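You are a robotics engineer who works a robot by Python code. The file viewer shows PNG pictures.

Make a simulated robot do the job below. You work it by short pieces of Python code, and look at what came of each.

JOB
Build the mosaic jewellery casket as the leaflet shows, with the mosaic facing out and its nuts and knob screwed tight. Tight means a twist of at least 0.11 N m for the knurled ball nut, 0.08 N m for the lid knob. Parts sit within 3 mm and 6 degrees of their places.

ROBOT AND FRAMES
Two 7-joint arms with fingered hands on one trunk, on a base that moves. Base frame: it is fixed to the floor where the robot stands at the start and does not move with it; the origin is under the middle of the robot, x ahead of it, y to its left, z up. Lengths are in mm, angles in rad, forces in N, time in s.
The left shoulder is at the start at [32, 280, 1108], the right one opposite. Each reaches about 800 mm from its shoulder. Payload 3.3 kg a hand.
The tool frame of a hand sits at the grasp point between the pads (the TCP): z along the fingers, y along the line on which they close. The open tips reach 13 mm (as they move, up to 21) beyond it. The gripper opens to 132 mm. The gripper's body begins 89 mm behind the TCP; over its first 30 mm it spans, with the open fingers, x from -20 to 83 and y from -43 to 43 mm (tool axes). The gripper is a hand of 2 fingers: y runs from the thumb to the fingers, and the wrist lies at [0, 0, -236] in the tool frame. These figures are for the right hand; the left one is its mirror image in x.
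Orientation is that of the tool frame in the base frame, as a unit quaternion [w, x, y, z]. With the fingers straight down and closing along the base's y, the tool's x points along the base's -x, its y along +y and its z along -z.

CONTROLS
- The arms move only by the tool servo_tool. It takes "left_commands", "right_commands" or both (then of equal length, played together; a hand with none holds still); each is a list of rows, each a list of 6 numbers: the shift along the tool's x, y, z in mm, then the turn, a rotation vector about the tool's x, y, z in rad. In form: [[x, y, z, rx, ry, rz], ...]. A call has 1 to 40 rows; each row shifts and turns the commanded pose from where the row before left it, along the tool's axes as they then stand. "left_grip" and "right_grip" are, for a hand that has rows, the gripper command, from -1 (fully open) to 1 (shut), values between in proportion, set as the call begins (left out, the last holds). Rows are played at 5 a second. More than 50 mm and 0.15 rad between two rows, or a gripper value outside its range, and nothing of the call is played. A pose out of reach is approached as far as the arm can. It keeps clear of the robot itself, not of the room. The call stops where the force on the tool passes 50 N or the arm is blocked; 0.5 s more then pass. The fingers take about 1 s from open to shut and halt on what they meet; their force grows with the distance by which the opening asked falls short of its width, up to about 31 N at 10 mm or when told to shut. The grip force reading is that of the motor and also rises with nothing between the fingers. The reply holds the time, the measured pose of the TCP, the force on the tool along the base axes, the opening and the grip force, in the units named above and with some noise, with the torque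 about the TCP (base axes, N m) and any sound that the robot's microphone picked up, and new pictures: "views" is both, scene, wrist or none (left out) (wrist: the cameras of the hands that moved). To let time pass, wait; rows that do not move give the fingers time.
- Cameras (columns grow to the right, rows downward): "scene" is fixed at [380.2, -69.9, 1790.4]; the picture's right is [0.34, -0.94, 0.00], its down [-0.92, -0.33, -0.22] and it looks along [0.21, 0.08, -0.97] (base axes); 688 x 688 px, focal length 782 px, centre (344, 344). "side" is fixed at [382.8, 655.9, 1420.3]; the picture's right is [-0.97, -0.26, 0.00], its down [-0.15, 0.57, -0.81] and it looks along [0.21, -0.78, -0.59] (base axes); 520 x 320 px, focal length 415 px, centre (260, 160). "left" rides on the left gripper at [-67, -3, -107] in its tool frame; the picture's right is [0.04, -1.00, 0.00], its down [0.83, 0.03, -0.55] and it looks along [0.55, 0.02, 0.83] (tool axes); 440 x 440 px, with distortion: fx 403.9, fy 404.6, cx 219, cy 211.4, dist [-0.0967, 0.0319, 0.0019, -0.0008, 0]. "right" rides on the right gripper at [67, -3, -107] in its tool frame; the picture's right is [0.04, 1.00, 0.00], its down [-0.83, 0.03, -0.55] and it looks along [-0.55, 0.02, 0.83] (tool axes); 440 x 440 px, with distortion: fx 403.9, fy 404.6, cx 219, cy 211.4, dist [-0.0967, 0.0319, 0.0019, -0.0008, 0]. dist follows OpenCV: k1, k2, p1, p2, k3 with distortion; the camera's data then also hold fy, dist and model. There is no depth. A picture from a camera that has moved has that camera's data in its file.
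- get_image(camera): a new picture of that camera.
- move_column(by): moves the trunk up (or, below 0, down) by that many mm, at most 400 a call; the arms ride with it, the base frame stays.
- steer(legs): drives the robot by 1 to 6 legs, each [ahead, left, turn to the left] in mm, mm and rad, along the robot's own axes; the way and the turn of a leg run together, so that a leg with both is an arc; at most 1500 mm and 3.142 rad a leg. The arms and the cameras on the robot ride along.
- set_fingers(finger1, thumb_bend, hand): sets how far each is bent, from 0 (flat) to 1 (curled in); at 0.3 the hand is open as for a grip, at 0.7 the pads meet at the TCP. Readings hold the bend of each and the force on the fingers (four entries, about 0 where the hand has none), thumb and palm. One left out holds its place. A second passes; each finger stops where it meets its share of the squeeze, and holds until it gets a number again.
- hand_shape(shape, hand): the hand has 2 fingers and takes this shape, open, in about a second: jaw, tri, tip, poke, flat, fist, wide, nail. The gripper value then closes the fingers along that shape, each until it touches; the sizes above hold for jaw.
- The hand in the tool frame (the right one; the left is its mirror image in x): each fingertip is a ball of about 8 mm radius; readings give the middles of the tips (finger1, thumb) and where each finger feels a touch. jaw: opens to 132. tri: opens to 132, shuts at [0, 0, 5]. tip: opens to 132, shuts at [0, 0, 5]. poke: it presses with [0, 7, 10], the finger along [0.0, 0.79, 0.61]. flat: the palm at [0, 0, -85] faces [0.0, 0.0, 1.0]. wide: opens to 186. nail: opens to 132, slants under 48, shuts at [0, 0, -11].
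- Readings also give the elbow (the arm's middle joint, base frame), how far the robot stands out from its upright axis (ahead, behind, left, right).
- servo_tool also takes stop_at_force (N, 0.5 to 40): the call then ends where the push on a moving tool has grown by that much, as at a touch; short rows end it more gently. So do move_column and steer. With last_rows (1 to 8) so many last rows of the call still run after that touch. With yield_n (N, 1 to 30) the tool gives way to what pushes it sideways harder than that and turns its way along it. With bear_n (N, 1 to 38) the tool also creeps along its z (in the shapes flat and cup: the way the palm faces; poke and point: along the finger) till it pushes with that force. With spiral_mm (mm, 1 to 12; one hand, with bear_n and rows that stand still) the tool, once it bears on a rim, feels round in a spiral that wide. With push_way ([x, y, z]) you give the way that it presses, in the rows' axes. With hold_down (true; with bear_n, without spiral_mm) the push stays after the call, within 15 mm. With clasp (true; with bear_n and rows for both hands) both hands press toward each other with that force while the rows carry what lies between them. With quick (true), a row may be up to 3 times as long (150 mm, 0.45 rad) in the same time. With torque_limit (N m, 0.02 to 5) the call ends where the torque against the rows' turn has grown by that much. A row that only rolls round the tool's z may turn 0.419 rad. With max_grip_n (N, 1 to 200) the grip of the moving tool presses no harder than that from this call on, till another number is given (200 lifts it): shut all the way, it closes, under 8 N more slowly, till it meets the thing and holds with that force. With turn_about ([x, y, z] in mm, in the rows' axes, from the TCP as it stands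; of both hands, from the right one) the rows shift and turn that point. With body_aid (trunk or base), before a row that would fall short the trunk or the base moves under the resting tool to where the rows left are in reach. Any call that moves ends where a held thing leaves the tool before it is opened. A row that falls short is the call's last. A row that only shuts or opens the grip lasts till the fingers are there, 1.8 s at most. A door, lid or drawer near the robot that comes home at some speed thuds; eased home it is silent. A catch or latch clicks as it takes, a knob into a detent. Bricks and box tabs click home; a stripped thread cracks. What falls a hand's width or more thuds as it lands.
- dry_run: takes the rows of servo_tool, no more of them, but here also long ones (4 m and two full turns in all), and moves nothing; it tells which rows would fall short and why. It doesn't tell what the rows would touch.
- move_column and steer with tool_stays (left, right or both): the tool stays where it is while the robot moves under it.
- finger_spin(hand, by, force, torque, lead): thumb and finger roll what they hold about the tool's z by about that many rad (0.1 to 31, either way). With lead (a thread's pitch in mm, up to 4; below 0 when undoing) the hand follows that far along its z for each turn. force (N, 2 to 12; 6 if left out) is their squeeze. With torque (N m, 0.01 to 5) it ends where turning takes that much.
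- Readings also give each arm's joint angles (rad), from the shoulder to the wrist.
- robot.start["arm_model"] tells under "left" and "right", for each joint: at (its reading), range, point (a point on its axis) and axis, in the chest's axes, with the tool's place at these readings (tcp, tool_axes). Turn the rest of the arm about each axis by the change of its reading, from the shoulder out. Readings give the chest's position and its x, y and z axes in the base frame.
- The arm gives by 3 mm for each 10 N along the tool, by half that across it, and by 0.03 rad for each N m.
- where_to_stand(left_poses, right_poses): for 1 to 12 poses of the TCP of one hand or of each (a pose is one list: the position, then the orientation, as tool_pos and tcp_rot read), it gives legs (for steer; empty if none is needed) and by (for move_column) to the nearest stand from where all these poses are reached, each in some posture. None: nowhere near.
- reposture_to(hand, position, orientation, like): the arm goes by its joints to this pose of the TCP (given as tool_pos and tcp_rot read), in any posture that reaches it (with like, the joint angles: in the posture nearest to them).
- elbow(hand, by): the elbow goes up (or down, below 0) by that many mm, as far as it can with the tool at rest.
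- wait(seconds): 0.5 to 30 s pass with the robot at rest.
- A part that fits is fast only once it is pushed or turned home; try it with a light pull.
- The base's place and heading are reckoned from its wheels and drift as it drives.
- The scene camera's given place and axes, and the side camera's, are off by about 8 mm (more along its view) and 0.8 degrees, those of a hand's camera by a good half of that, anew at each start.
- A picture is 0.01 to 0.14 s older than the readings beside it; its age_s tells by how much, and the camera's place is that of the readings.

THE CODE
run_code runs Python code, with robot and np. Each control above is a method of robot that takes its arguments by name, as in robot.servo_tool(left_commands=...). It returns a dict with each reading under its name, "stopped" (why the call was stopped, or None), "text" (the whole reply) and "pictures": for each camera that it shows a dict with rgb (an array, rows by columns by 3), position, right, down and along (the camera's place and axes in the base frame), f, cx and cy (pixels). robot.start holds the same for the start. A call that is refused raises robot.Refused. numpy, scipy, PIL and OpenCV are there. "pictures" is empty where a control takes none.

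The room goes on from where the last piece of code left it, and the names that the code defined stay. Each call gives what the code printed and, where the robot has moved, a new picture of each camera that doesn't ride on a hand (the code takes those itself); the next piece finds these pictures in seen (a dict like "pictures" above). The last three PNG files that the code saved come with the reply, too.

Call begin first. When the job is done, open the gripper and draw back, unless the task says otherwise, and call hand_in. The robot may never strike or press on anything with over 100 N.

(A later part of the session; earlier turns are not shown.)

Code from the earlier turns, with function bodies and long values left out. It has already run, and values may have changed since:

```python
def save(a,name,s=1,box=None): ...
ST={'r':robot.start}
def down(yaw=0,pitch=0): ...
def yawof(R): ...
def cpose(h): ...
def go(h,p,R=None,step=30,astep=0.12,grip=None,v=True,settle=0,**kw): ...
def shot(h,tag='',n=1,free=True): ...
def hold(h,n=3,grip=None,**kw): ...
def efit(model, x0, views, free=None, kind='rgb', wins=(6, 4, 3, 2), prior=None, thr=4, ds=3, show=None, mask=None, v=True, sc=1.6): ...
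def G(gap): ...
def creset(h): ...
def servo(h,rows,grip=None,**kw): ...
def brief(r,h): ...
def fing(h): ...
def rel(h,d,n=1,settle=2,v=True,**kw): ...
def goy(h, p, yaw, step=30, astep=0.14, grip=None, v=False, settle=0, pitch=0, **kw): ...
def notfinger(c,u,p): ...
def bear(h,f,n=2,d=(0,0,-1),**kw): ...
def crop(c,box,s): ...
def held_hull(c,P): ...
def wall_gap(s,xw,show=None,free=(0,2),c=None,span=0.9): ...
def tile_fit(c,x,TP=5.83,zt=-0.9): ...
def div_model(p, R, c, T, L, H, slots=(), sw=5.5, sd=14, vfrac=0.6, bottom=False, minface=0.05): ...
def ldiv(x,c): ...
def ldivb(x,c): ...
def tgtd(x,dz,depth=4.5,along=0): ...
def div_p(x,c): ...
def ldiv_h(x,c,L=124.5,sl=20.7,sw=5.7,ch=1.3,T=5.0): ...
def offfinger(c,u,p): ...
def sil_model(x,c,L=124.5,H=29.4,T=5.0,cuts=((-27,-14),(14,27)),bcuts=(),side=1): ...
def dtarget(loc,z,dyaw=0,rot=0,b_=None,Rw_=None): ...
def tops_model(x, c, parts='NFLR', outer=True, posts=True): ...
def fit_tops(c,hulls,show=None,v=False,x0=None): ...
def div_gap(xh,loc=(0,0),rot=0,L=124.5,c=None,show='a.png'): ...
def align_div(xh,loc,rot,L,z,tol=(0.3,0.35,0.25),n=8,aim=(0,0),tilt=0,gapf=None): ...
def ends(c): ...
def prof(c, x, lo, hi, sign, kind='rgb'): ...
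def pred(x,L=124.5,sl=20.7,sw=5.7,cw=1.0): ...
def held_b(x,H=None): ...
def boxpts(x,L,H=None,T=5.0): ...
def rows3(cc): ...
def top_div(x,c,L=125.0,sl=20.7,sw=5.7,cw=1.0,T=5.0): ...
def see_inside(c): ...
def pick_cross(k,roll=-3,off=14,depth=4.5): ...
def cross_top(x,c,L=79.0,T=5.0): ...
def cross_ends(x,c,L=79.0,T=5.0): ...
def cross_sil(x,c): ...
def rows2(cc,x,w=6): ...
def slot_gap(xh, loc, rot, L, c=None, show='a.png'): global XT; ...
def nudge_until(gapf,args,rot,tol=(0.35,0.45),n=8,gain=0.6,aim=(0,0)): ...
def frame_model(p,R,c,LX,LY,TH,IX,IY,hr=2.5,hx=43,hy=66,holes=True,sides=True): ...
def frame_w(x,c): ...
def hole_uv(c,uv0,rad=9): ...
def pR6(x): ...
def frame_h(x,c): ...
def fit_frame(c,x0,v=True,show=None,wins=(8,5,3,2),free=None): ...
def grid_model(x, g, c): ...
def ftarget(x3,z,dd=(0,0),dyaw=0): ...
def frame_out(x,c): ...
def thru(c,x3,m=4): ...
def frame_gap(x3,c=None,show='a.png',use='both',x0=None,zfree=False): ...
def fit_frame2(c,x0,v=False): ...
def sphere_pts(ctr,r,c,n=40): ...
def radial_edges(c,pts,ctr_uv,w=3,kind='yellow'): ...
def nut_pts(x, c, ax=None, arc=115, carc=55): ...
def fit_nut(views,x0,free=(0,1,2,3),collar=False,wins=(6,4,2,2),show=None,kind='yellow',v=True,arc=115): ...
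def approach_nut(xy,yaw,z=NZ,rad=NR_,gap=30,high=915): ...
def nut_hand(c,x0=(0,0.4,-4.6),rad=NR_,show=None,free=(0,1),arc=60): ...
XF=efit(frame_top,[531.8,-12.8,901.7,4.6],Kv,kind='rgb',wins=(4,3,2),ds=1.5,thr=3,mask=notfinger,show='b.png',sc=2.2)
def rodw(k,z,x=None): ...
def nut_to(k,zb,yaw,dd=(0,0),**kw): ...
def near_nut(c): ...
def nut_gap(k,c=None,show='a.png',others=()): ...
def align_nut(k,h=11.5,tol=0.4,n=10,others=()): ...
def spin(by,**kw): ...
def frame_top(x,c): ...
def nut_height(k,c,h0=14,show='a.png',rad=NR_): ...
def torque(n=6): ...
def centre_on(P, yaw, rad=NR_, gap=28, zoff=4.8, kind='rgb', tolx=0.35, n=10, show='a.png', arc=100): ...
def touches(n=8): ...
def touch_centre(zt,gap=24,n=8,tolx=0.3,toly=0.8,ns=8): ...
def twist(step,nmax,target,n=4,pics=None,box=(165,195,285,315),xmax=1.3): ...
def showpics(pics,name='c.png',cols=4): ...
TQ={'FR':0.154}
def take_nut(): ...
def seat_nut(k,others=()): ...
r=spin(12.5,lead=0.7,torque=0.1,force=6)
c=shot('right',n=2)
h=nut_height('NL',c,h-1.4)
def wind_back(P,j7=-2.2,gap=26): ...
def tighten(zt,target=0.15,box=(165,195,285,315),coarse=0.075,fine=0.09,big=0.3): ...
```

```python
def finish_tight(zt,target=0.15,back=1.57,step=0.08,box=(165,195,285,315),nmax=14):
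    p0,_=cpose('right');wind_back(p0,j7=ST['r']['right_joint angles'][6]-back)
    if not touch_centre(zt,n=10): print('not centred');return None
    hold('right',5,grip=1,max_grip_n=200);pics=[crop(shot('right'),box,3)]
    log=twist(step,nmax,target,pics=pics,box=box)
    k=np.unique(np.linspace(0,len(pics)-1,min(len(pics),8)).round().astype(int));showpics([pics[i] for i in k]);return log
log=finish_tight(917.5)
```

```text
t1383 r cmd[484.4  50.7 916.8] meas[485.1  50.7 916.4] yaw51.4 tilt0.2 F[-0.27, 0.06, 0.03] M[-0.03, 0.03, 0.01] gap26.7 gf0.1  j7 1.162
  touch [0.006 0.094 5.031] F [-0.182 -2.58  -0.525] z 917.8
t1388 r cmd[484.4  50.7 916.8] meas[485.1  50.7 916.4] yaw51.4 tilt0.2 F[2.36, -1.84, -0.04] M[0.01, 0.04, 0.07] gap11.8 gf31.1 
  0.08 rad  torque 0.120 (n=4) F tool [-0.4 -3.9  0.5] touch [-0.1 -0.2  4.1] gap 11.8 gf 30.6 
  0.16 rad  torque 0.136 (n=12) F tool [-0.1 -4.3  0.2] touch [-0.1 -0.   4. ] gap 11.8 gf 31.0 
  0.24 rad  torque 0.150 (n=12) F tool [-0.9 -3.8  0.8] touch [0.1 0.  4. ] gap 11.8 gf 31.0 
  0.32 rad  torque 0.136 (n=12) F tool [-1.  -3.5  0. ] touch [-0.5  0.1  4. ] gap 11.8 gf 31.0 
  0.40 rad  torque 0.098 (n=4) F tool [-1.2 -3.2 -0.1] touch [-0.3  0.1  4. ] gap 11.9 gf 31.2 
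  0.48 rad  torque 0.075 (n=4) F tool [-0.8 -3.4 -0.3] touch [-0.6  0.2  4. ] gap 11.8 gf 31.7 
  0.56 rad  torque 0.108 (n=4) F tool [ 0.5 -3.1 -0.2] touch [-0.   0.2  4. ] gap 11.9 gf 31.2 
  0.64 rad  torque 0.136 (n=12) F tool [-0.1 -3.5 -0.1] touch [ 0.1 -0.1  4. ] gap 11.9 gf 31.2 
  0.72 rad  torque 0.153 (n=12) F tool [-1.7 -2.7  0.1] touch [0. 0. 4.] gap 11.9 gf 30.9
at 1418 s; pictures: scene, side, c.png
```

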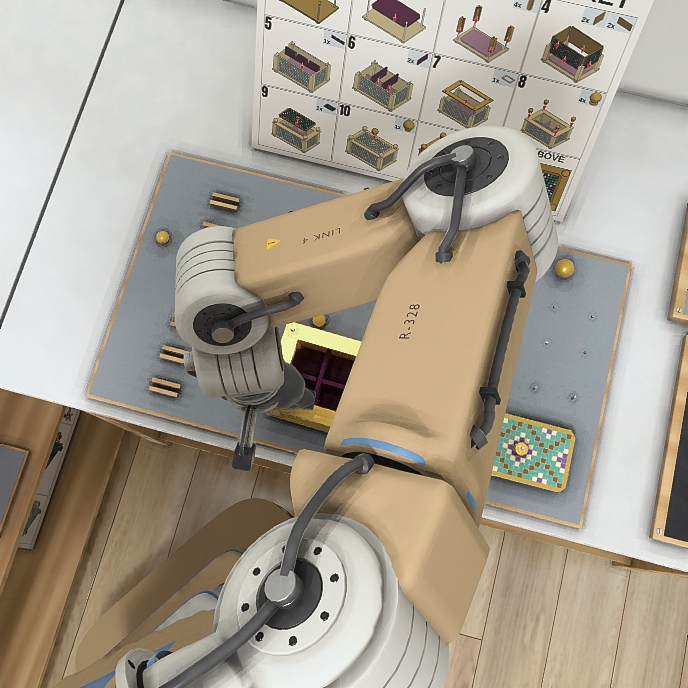

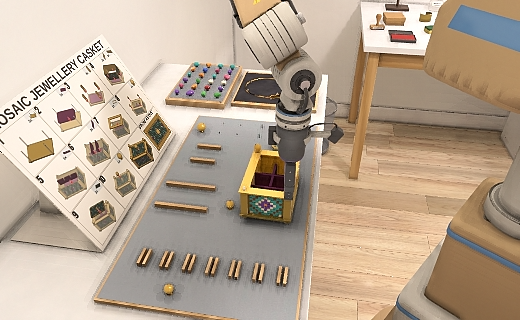

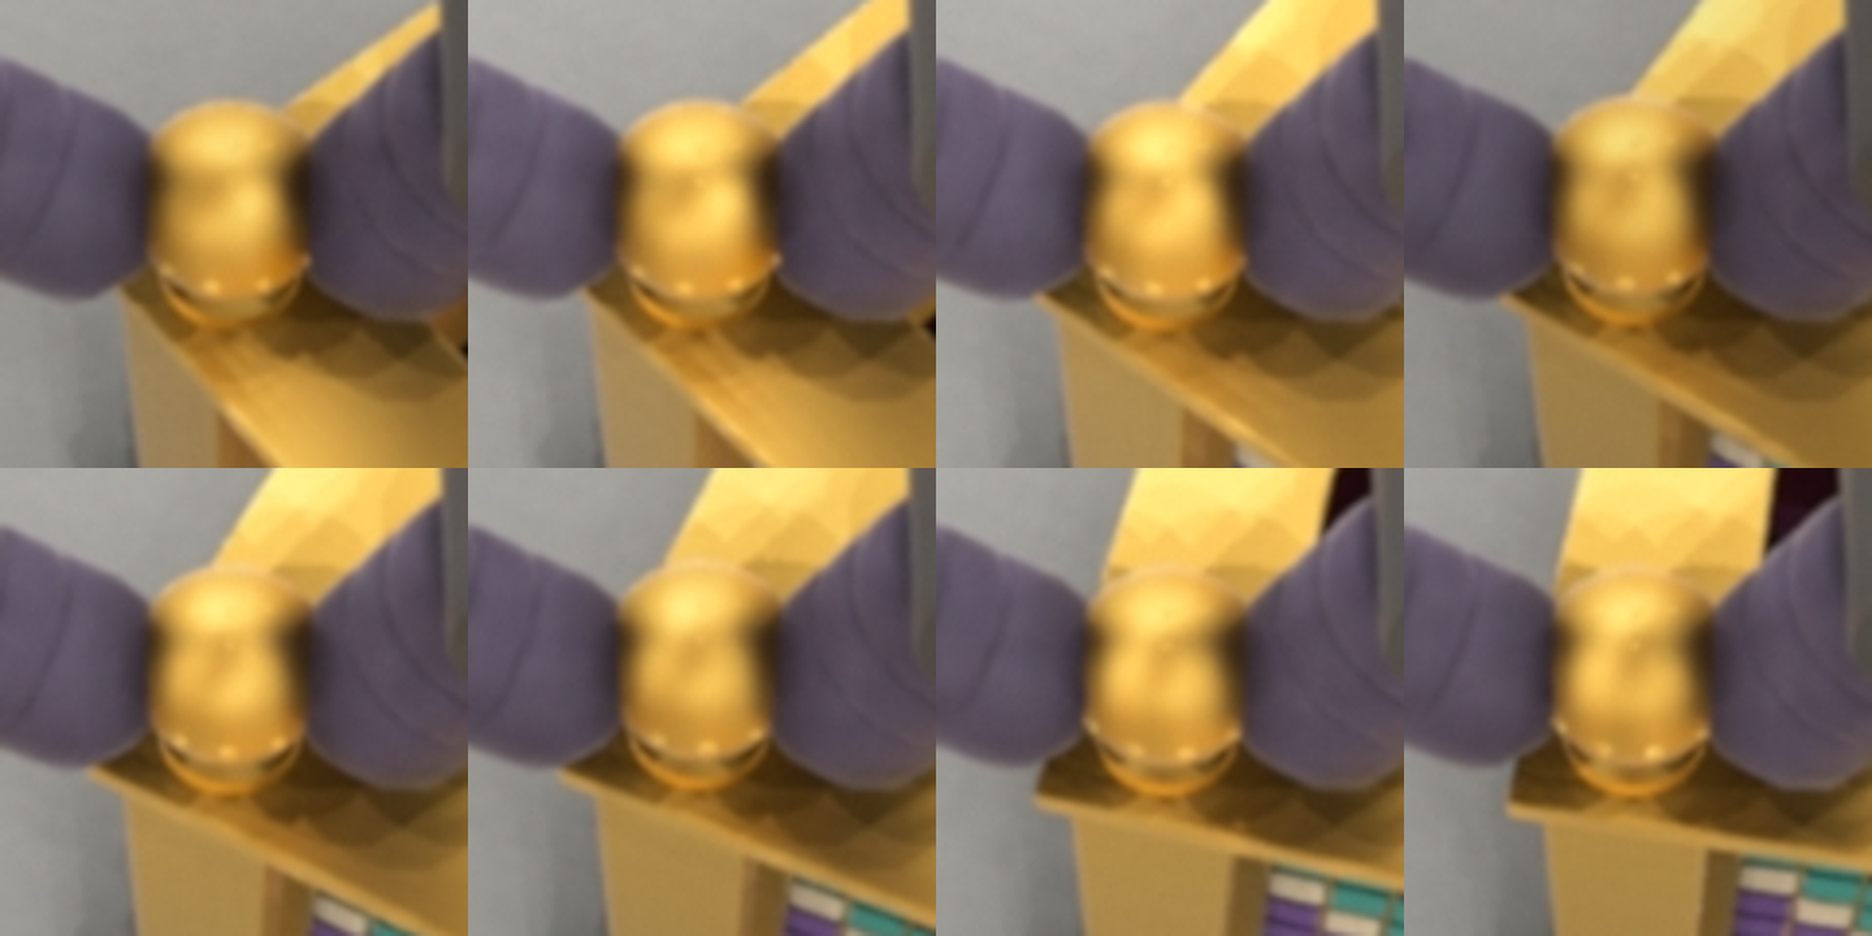

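```python
TQ['NL']=0.153
r=hold('right',5,grip=G(30));creset('right')
r=rel('right',[0,0,40],4)
r=goy('right',[520,0,975],5,grip=G(110),settle=2)
c=shot('right',n=2);XF2=efit(frame_top,XF,[c],kind='rgb',free=[0,1,3],wins=(9,6,4,3,2),ds=1.5,thr=3,mask=notfinger,show='c.png',sc=1.6)
XF[[0,1,3]]=XF2[[0,1,3]]
goy('right',[607,40,960],185,grip=G(30))
x,t0,c0=approach_nut((607,40),185,z=842.4,high=950)
print(ST['r']['right_joint angles'])
save(c0['rgb'][::-1,::-1],'b.png',1.6)
```

```text
t1420 r cmd[484.4  50.7 916.8] meas[484.2  50.3 916.4] yaw10.0 tilt0.4 F[0.46, -0.84, -0.52] M[-0.04, 0.02, -0.03] gap30.6 gf0.1 
t1421 r cmd[484.8  50.7 956.4] meas[485.5  50.5 956.7] yaw10.0 tilt0.3 F[-0.3, -0.33, 0.21] M[0.02, 0.01, -0.02] gap30.6 gf0.3 
fit [532.819 -11.972 901.661   2.783] n [1160] med res 0.18
nut [607.653  37.987 842.4     7.7     6.     11.   ] n [31] res 0.09
t1433 r cmd[607.6  37.9 847.5] meas[607.   37.7 847.9] yaw-174.8 tilt0.3 F[0.04, 0.0, 0.04] M[-0.02, 0.01, 0.01] gap28.5 gf0.0 
nut in tool [ 0.21  -0.126 -5.392]
   tips [[0.6, 22.4, 5.0], [0.6, -24.5, 4.8]] touch None ff [0.0, 0.0, 0.1, 0.0, 0.0, 0.1]
nut [607.148  37.856 842.4     7.839   6.     11.   ] n [31] res 0.10
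[1.004, 1.138, -1.789, 1.583, -0.829, -0.236, -1.785]
at 1433 s; pictures: scene, side, c.png, a.png, b.png
```

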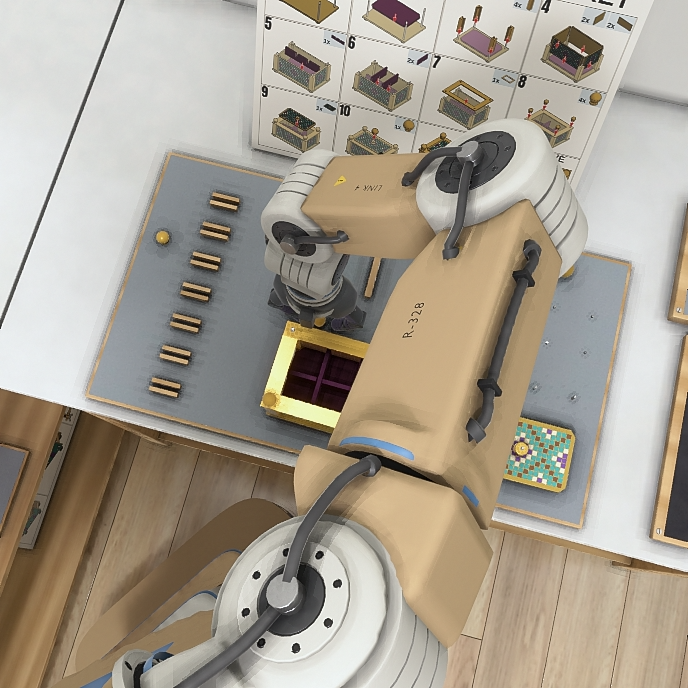

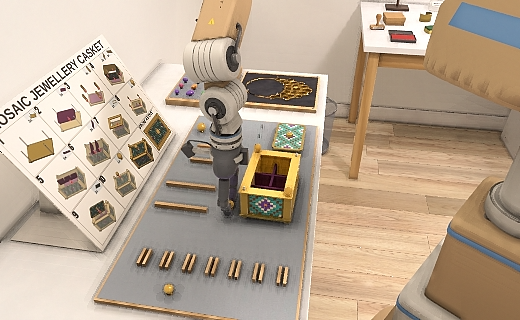

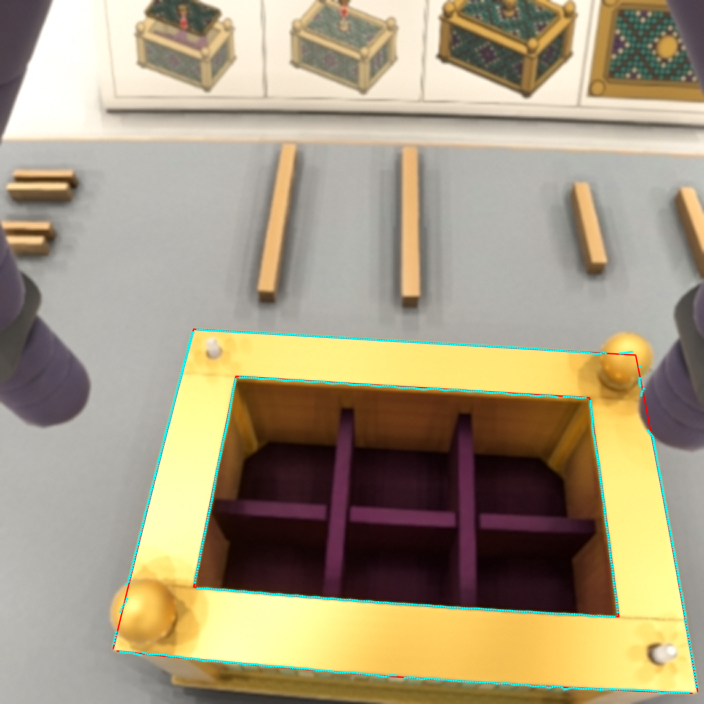

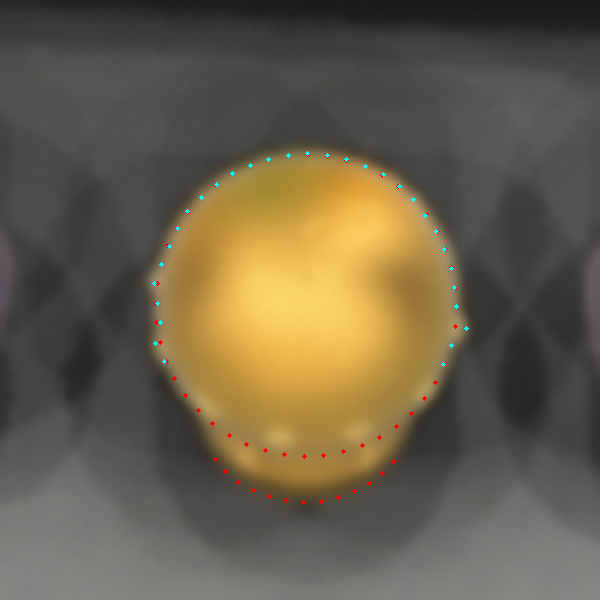

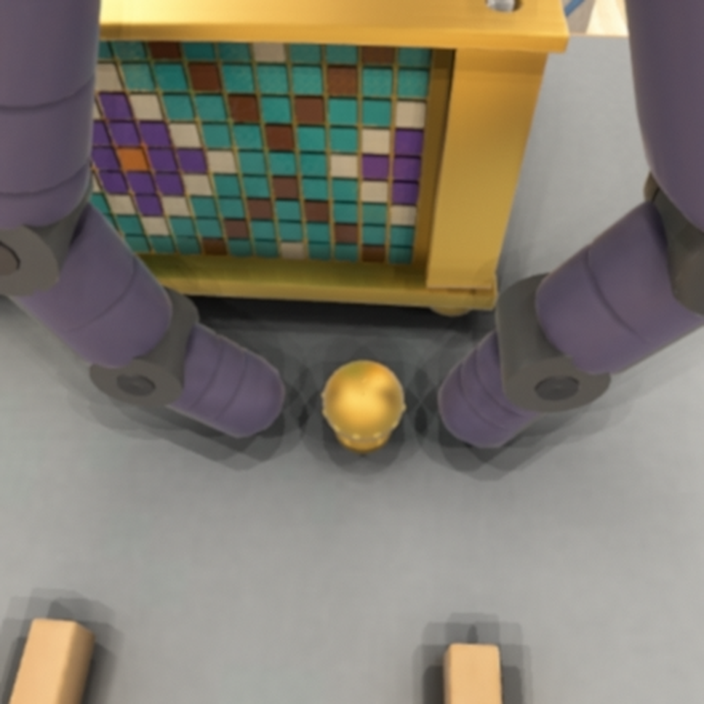

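```python
xn,T=take_nut()
NB=np.array([xn[0],xn[1],-15.6])
rel('right',[0,0,92],5,v=False)
r=nut_to('FL',942,185,step=22)
r=nut_to('FL',926,185,step=10,settle=2)
d,F=seat_nut('FL',('FR','NL'))
```

```text
t1435 r cmd[607.6  37.9 847.5] meas[607.   37.7 847.9] yaw-174.8 tilt0.3 F[0.02, 0.08, 0.14] M[0.01, 0.01, -0.03] gap10.8 gf6.1 
t1437 r cmd[607.2  38.  865.4] meas[605.1  38.2 864.9] yaw-174.8 tilt0.3 F[-0.1, 0.06, -0.3] M[0.0, 0.0, 0.02] gap10.8 gf5.8 
nut [-0.055  1.629 -4.8    7.7    5.8   10.   ] n [16] res 0.37
touch [-0.02  0.82  5.03] F [ 0.088 -0.083  0.32 ]
t1442 r cmd[572.4  57.3 957.7] meas[572.3  54.6 958.6] yaw-175.0 tilt0.1 F[-0.4, -0.1, -0.6] M[0.01, 0.01, -0.04] gap10.7 gf5.3 
t1443 r cmd[572.4  57.5 941.4] meas[572.5  56.7 940.3] yaw-175.0 tilt0.3 F[0.18, -0.01, -0.89] M[-0.06, 0.01, 0.01] gap10.7 gf6.0 
frame [531.623 -11.871 901.661   2.903] nut bottom rel rod [ 1.386 -0.86  23.411]
frame [531.546 -12.798 901.661   2.9  ] nut bottom rel rod [ 0.972  0.73  14.285]
frame [531.902 -13.41  901.661   2.983] nut bottom rel rod [-1.134  0.568 11.573]
frame [530.987 -13.185 901.661   2.933] nut bottom rel rod [ 1.122  0.85  10.821]
frame [531.149 -12.896 901.661   2.962] nut bottom rel rod [ 0.792  0.653 10.109]
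frame [532.06  -12.802 901.661   2.818] nut bottom rel rod [-1.129 -0.039 10.828]
frame [533.243 -13.037 901.661   2.981] nut bottom rel rod [-1.117  0.297 11.116]
frame [533.186 -12.794 901.661   3.014] nut bottom rel rod [-0.355 -0.607 11.171]
frame [530.828 -13.092 901.661   2.895] nut bottom rel rod [ 2.738 -0.102 10.585]
frame [531.1   -12.333 901.661   2.614] nut bottom rel rod [-1.335 -1.09  10.856]
frame [531.022 -12.806 901.661   2.857] nut bottom rel rod [-0.411  0.209  9.972]
t1455 r cmd[571.1  57.3 921.3] meas[571.1  57.3 921.3] yaw-175.0 tilt0.3 F[-0.06, -0.33, -0.03] M[0.01, -0.04, 0.01] gap8.9 gf5.7 
t1455 r cmd[571.1  57.3 921.3] meas[571.1  57.3 921.3] yaw-175.0 tilt0.3 F[0.85, -1.74, 0.23] M[0.0, 0.01, -0.01] gap8.9 gf5.9 
t1456 r cmd[570.7  57.2 920.4] meas[570.1  57.5 919.7] yaw-175.0 tilt0.3 F[-0.62, -0.44, -0.22] M[0.02, 0.02, 0.0] gap8.7 gf6.1 
t1458 r cmd[570.3  57.6 919.3] meas[570.3  57.6 919.3] yaw-175.0 tilt0.3 F[-1.4, -0.3, 1.13] M[0.03, -0.01, -0.04] gap8.8 gf6.2 
t1459 r cmd[570.3  57.6 919.3] meas[570.3  57.6 919.3] yaw-175.0 tilt0.3 F[-1.49, -0.41, 1.65] M[0.0, -0.01, 0.02] gap8.8 gf5.7 
t1460 r cmd[569.9  57.5 919.3] meas[570.7  57.1 920.1] yaw-175.0 tilt0.1 F[-0.81, -0.62, 3.59] M[-0.01, -0.03, 0.02] gap8.9 gf6.9 
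   tips [[0.1, 12.0, 4.4], [-0.4, -9.7, 4.1]] touch [[-0.4, 8.7, 4.3], [0.5, -7.1, 3.6]] ff [5.4, 0.0, 0.0, 0.1, 5.0, 0.1]
frame [532.719 -12.356 901.661   2.849] nut bottom rel rod [-1.475 -0.174  2.907]
at 1460 s; pictures: scene, side, a.png, b.png
```

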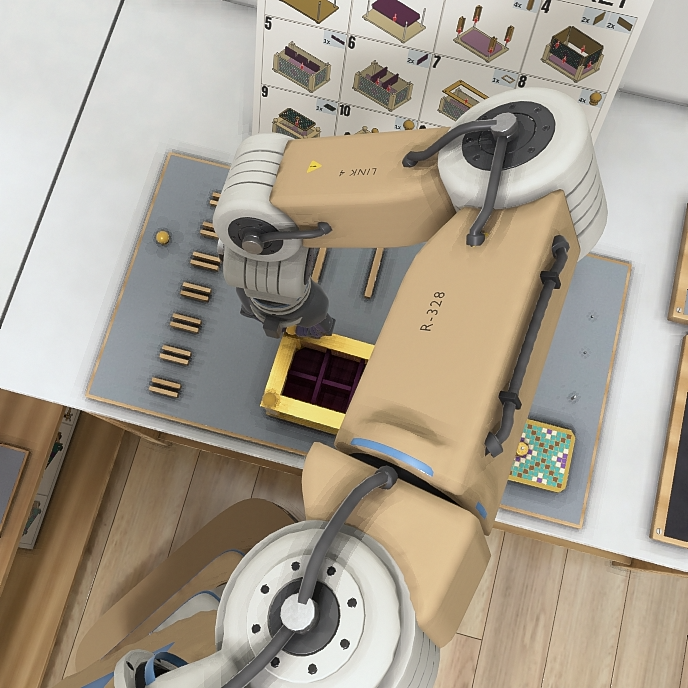

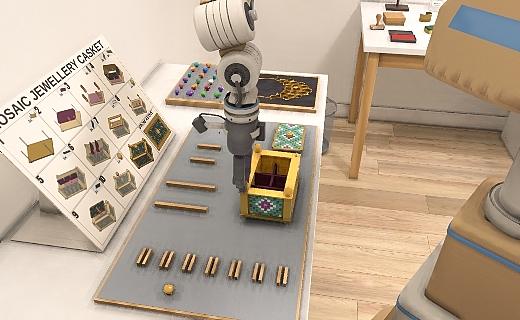

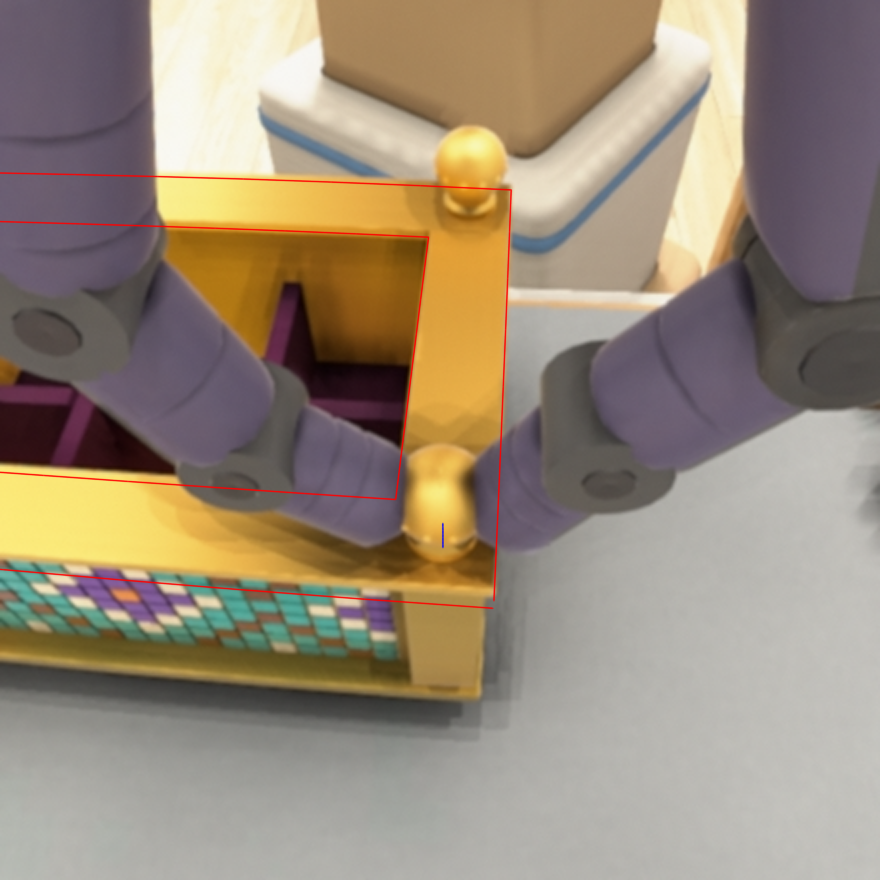

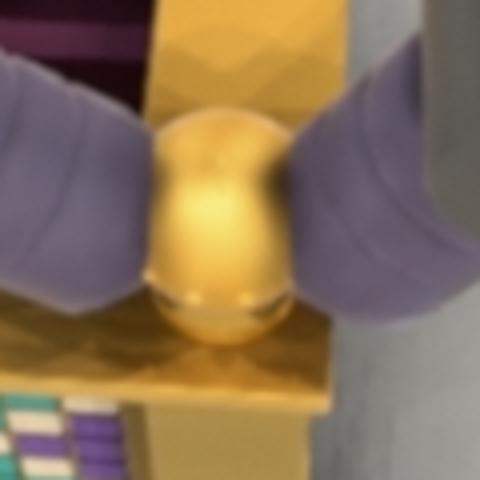

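```python
r=spin(3.2,lead=0.7,torque=0.1,force=6)
c=shot('right',n=2);h=nut_height('FL',c,13);print(r['right_joint angles'])
```

```text
t1468 r cmd[569.5  55.8 918.8] meas[569.9  55.6 918.3] yaw1.7 tilt0.1 F[0.63, -0.24, 0.86] M[0.05, -0.02, -0.01] gap15.3 gf0.0 
    {'right_touch': [[0.1, 8.4, 3.7], None], 'fingers rolled': 3.194, 'strokes': 2} None
   j7 1.614
frame [532.377 -10.625 901.661   2.745] ball centre above frame 12.25 side miss [ 0.017 -0.258] in tool [ 2.759  1.26  -4.904]
[0.723, 1.189, -1.143, 1.894, -1.292, -0.396, 1.614]
at 1468 s; pictures: scene, side, a.png
```

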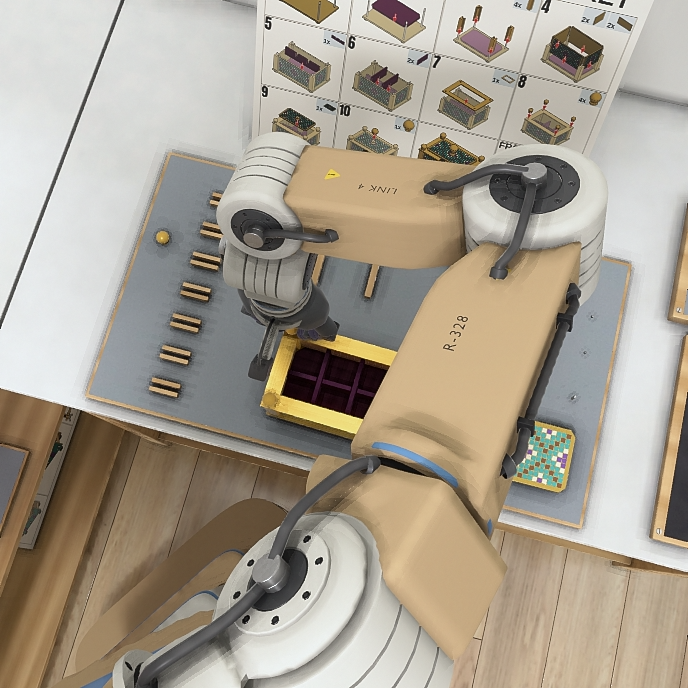

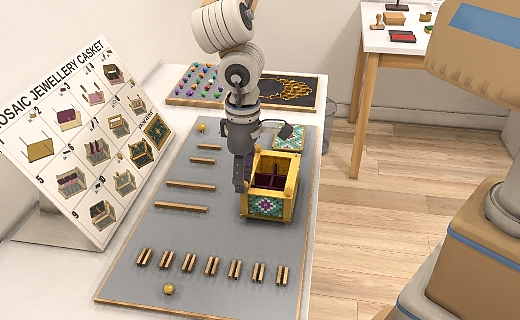

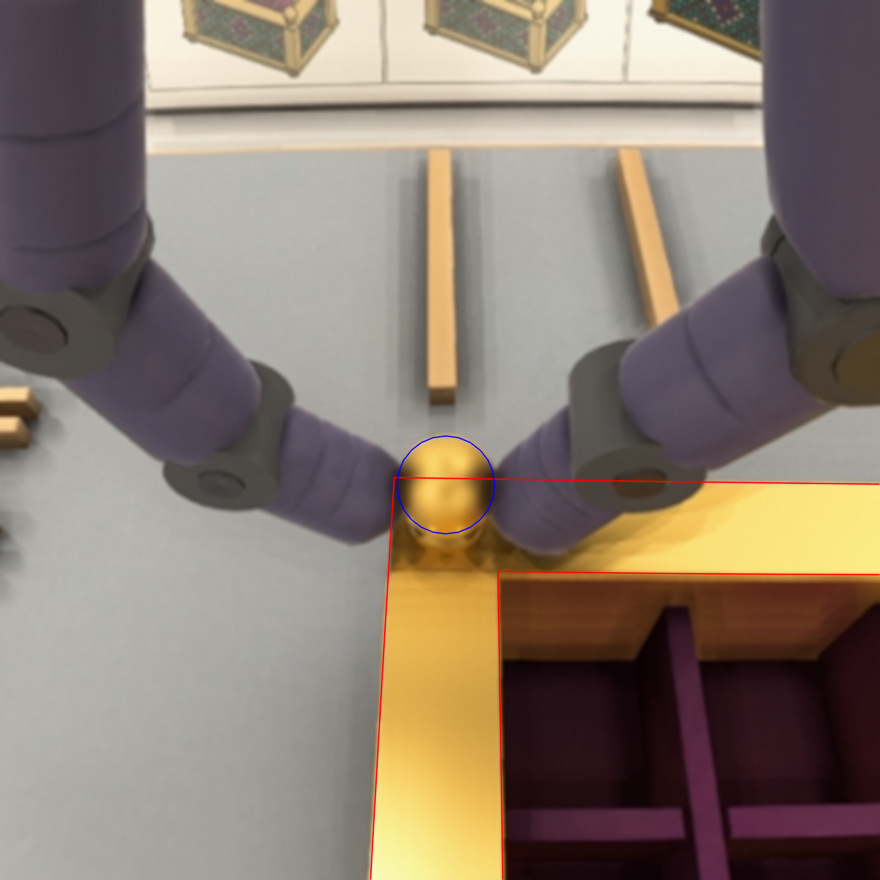

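```python
servo('right',[[0]*6]*2,grip=G(26));creset('right')
go('right',[572.2,56.9,919.0],down(2),step=2,settle=2,v=False)
print(touch_centre(919.0,tolx=0.45,toly=1.0))
r=spin(12.5,lead=0.7,torque=0.1,force=6)
c=shot('right',n=2);h=nut_height('FL',c,h-1.4);print(r['right_joint angles'])
```

```text
touch [-0.306  0.144  3.938] F [-1.045 -2.424 -0.046] z 917.7
  touch [-0.031 -0.5    4.4  ] F [-0.243 -1.759 -0.187] z 917.3
  touch [ 0.    -0.588  5.   ] F [ 0.079 -1.673 -0.414] z 919.7
  touch [-0.169  0.456  4.45 ] F [-0.533  1.796 -0.135] z 919.6
True
t1539 r cmd[569.5  55.  918.1] meas[569.5  55.  917.2] yaw5.7 tilt0.3 F[0.03, 0.05, 0.05] M[-0.02, 0.0, -0.02] gap19.1 gf0.0 
    {'fingers rolled': 12.497, 'strokes': 5} None
   j7 1.497
frame [531.496 -11.476 901.661   2.627] ball centre above frame 10.39 side miss [ 0.023 -0.172] in tool [ 2.08   1.068 -6.079]
[0.501, 1.133, -0.819, 1.868, -1.417, -0.443, 1.497]
at 1539 s; pictures: scene, side, a.png
```

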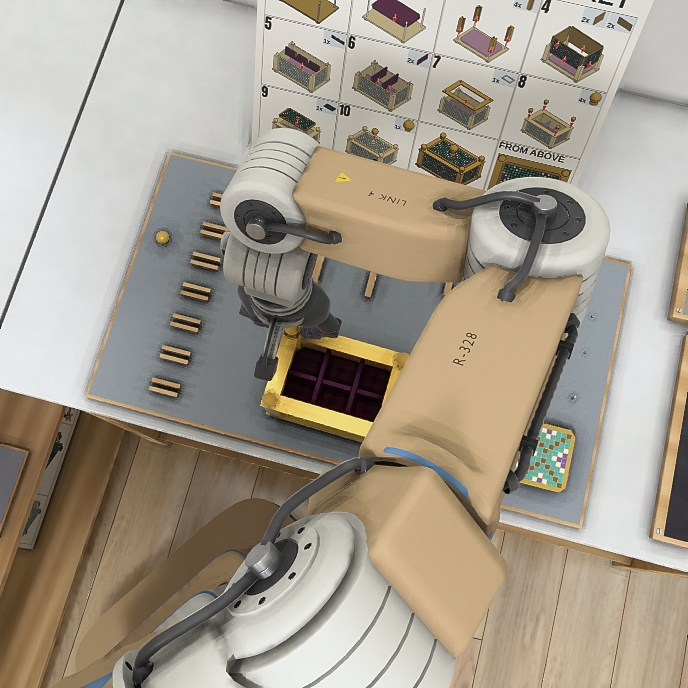

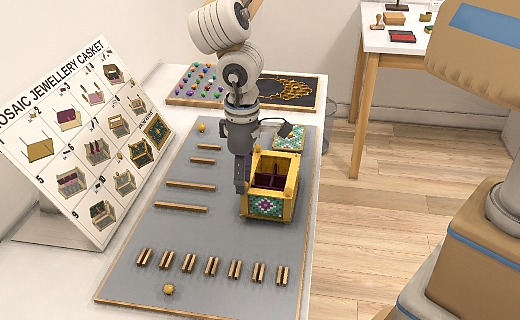

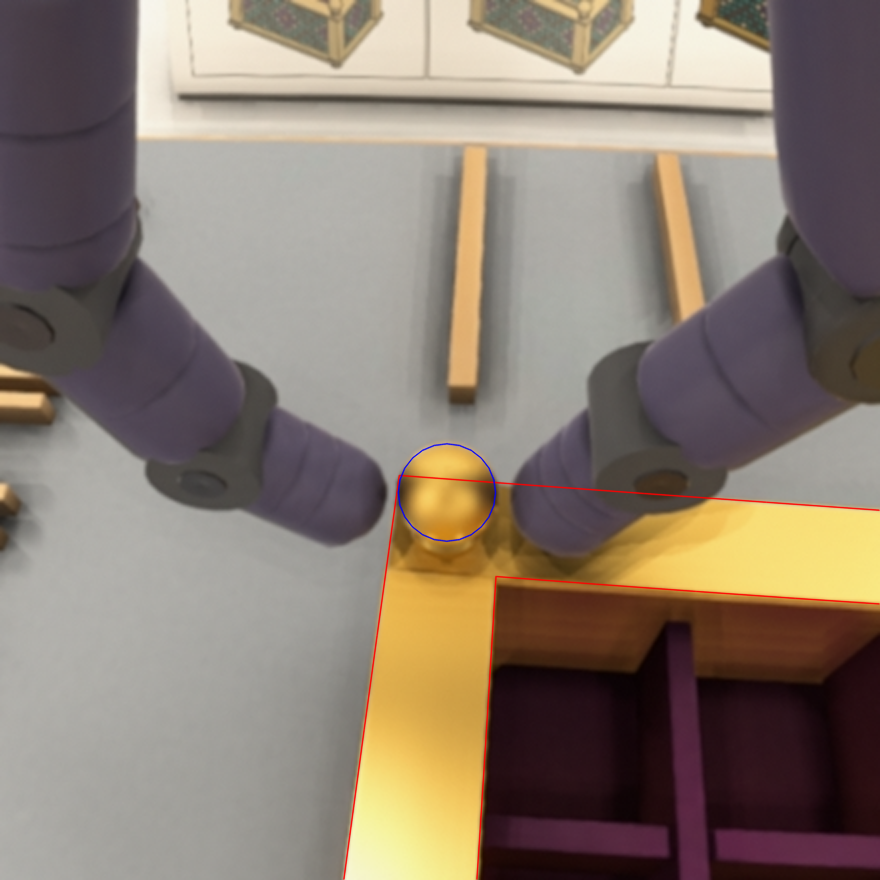

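```python
wind_back([571.3,56.2,917.6],j7=-2.6)
log=tighten(917.5)
```

```text
t1543 r cmd[571.7  56.3 917.8] meas[571.9  56.6 918.9] yaw-119.6 tilt0.3 F[-0.27, -0.11, -0.24] M[-0.03, 0.0, 0.0] gap25.9 gf0.1  j7 -2.55
  touch [-0.444 -1.031  4.85 ] F [ 0.622 -1.966 -0.597] z 919.2
  touch [-0.469 -0.969  4.925] F [ 0.113 -1.546 -0.197] z 917.8
  touch [0.306 0.394 5.012] F [-0.098 -0.678 -0.161] z 917.0
  touch [-0.525  0.375  5.05 ] F [-0.807 -0.607 -0.434] z 917.3
  touch [-0.494  0.588  5.062] F [ 0.319 -0.93  -0.162] z 917.6
  touch [0.044 0.344 5.088] F [-0.139  0.035 -0.15 ] z 916.6
  touch [0.006 0.381 4.537] F [-0.009  0.364 -0.15 ] z 916.4
  touch [ 0.019 -0.012  5.112] F [ 2.258 -0.225 -0.609] z 917.4
t1593 r cmd[570.5  55.5 918. ] meas[570.3  55.5 918.2] yaw-119.6 tilt0.3 F[0.07, 2.57, 0.07] M[0.01, -0.02, 0.03] gap10.5 gf30.9 
  0.30 rad  torque 0.027 (n=3) F tool [-3.2 -3.2 -0.2] touch [-0.2  0.2  4.6] gap 10.6 gf 31.2 
  0.60 rad  torque -0.003 (n=3) F tool [-2.2 -1.5  0. ] touch [0.1 0.5 4.6] gap 10.6 gf 30.8 
  0.90 rad  torque 0.010 (n=3) F tool [-2.7 -0.3 -0.1] touch [-0.3  0.4  4.5] gap 10.5 gf 30.8 
  1.20 rad  torque 0.013 (n=3) F tool [-2.6  0.4 -0.1] touch [-0.   0.5  4.4] gap 10.6 gf 30.8 
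  1.50 rad  torque -0.003 (n=3) F tool [ 0.4 -1.3 -1.7] touch [-0.1  0.7  4.4] gap 10.9 gf 31.5 
  1.80 rad  torque 0.023 (n=3) F tool [-1.7 -3.4 -0.2] touch [-0.  -0.1  4.4] gap 10.8 gf 30.3 
  2.10 rad  torque 0.043 (n=3) F tool [ 0.6 -2.   0.1] touch [0.1 0.2 4.5] gap 10.8 gf 30.9 
  2.40 rad  torque 0.033 (n=3) F tool [-0.6 -1.8  0.4] touch [0.2 0.7 4.4] gap 10.8 gf 31.3 
  2.70 rad  torque 0.010 (n=3) F tool [-1.  -2.7 -0. ] touch [-0.2  0.2  4.5] gap 10.8 gf 30.8 
  3.00 rad  torque 0.017 (n=3) F tool [ 0.1  0.4 -0.2] touch [-0.1  0.7  4.4] gap 10.8 gf 30.9 
  3.30 rad  torque 0.030 (n=3) F tool [-1.6 -2.1 -0.1] touch [0.2 0.4 4.2] gap 10.8 gf 30.7 
  3.60 rad  torque 0.023 (n=3) F tool [-2.6 -2.5 -0.5] touch [-0.  -0.   4.4] gap 10.9 gf 30.1 
  3.90 rad  torque 0.020 (n=3) F tool [-1.8 -0.4 -0.5] touch [-0.3  0.6  4.4] gap 10.8 gf 31.0 
  4.20 rad  torque 0.023 (n=3) F tool [ 2.8 -1.   0.1] touch [0.  0.5 4.7] gap 10.8 gf 30.9 
  4.50 rad  torque 0.030 (n=3) F tool [ 1.3 -0.6  2.9] touch [0.2 0.7 4.5] gap 10.8 gf 30.8 
  4.80 rad  torque 0.048 (n=9) F tool [-0.1  1.3  3.3] touch [-0.1  0.4  4.6] gap 10.6 gf 30.8
at 1641 s; pictures: scene, side, c.png
```

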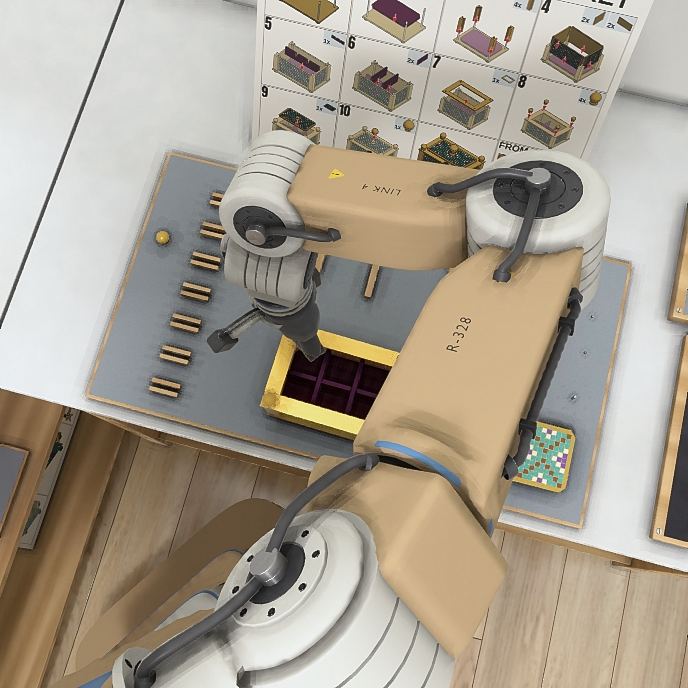

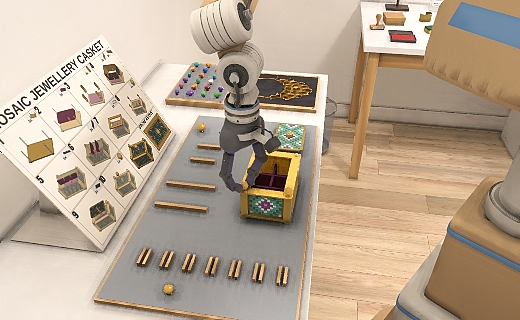

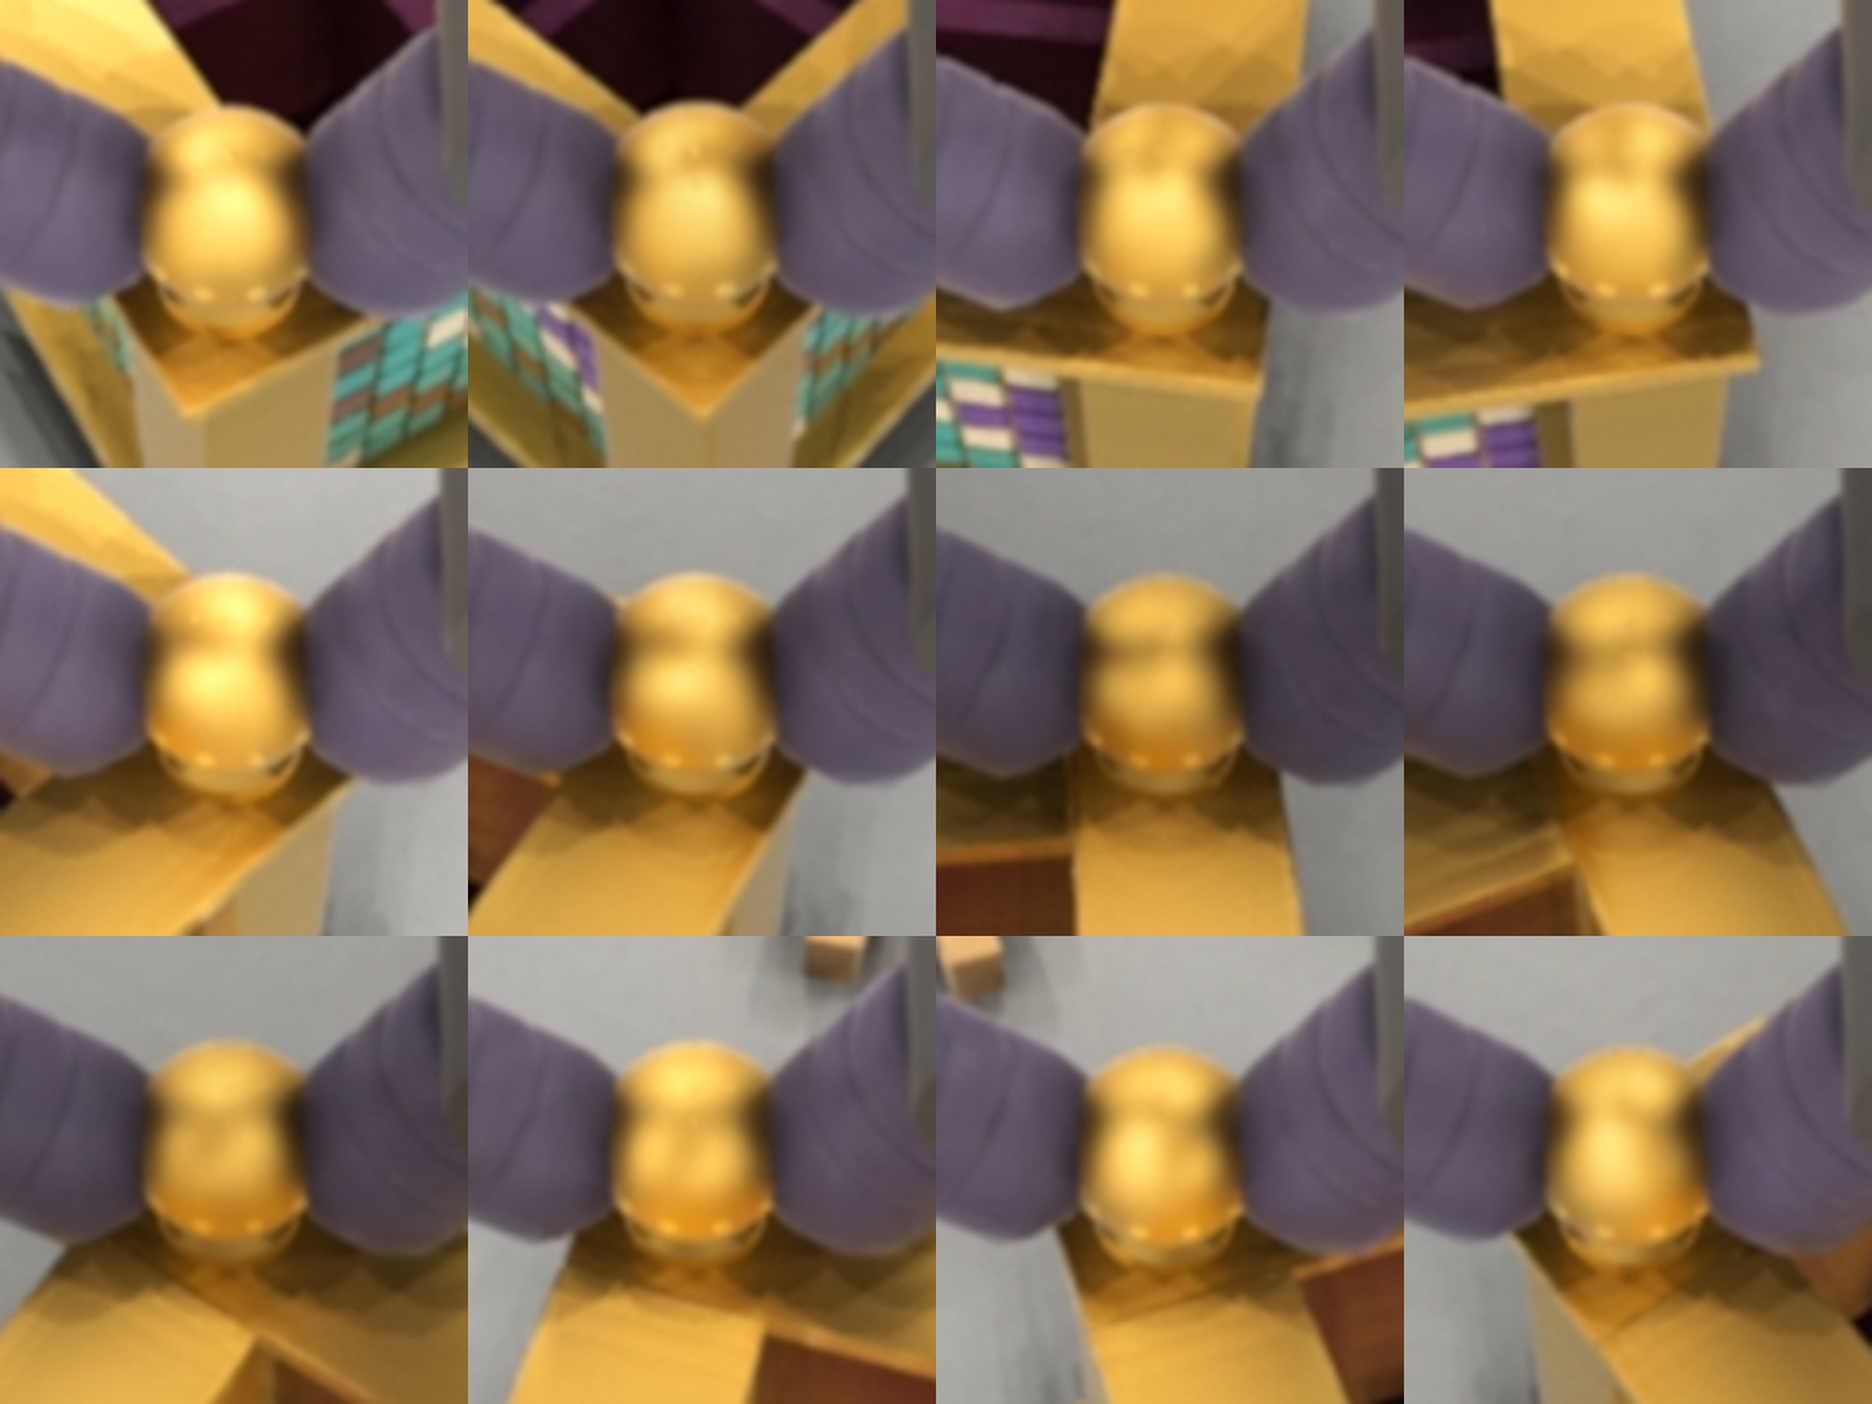

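```python
wind_back(cpose('right')[0]+[0.5,0.3,-0.4],j7=-2.0)
log=tighten(917.5,big=0.25,coarse=0.085,fine=0.1)
```

```text
t1647 r cmd[571.3  55.8 916.7] meas[571.2  56.  915.5] yaw-151.9 tilt0.3 F[-0.11, -0.53, 1.21] M[-0.07, -0.06, -0.02] gap27.6 gf0.0  j7 -1.986
  touch [-0.133 -0.325  3.95 ] F [ 1.198 -0.099 -0.626] z 915.6
  touch [ 0.1   -0.031  5.013] F [ 0.134 -0.919 -0.251] z 917.2
t1661 r cmd[576.4  58.1 919.5] meas[576.4  58.1 919.5] yaw-152.3 tilt0.3 F[1.82, 3.29, 0.3] M[0.02, 0.01, 0.01] gap0.2 gf28.3 stopped in row 5 (right hand): the held thing left the tool; the commanded pose is now the measured one
  0.25 rad  torque 0.017 (n=3) F tool [ 2.3 -0.  -0.8] touch [9. 9. 9.] gap 0.2 gf 31.3
at 1664 s; pictures: scene, side, c.png
```

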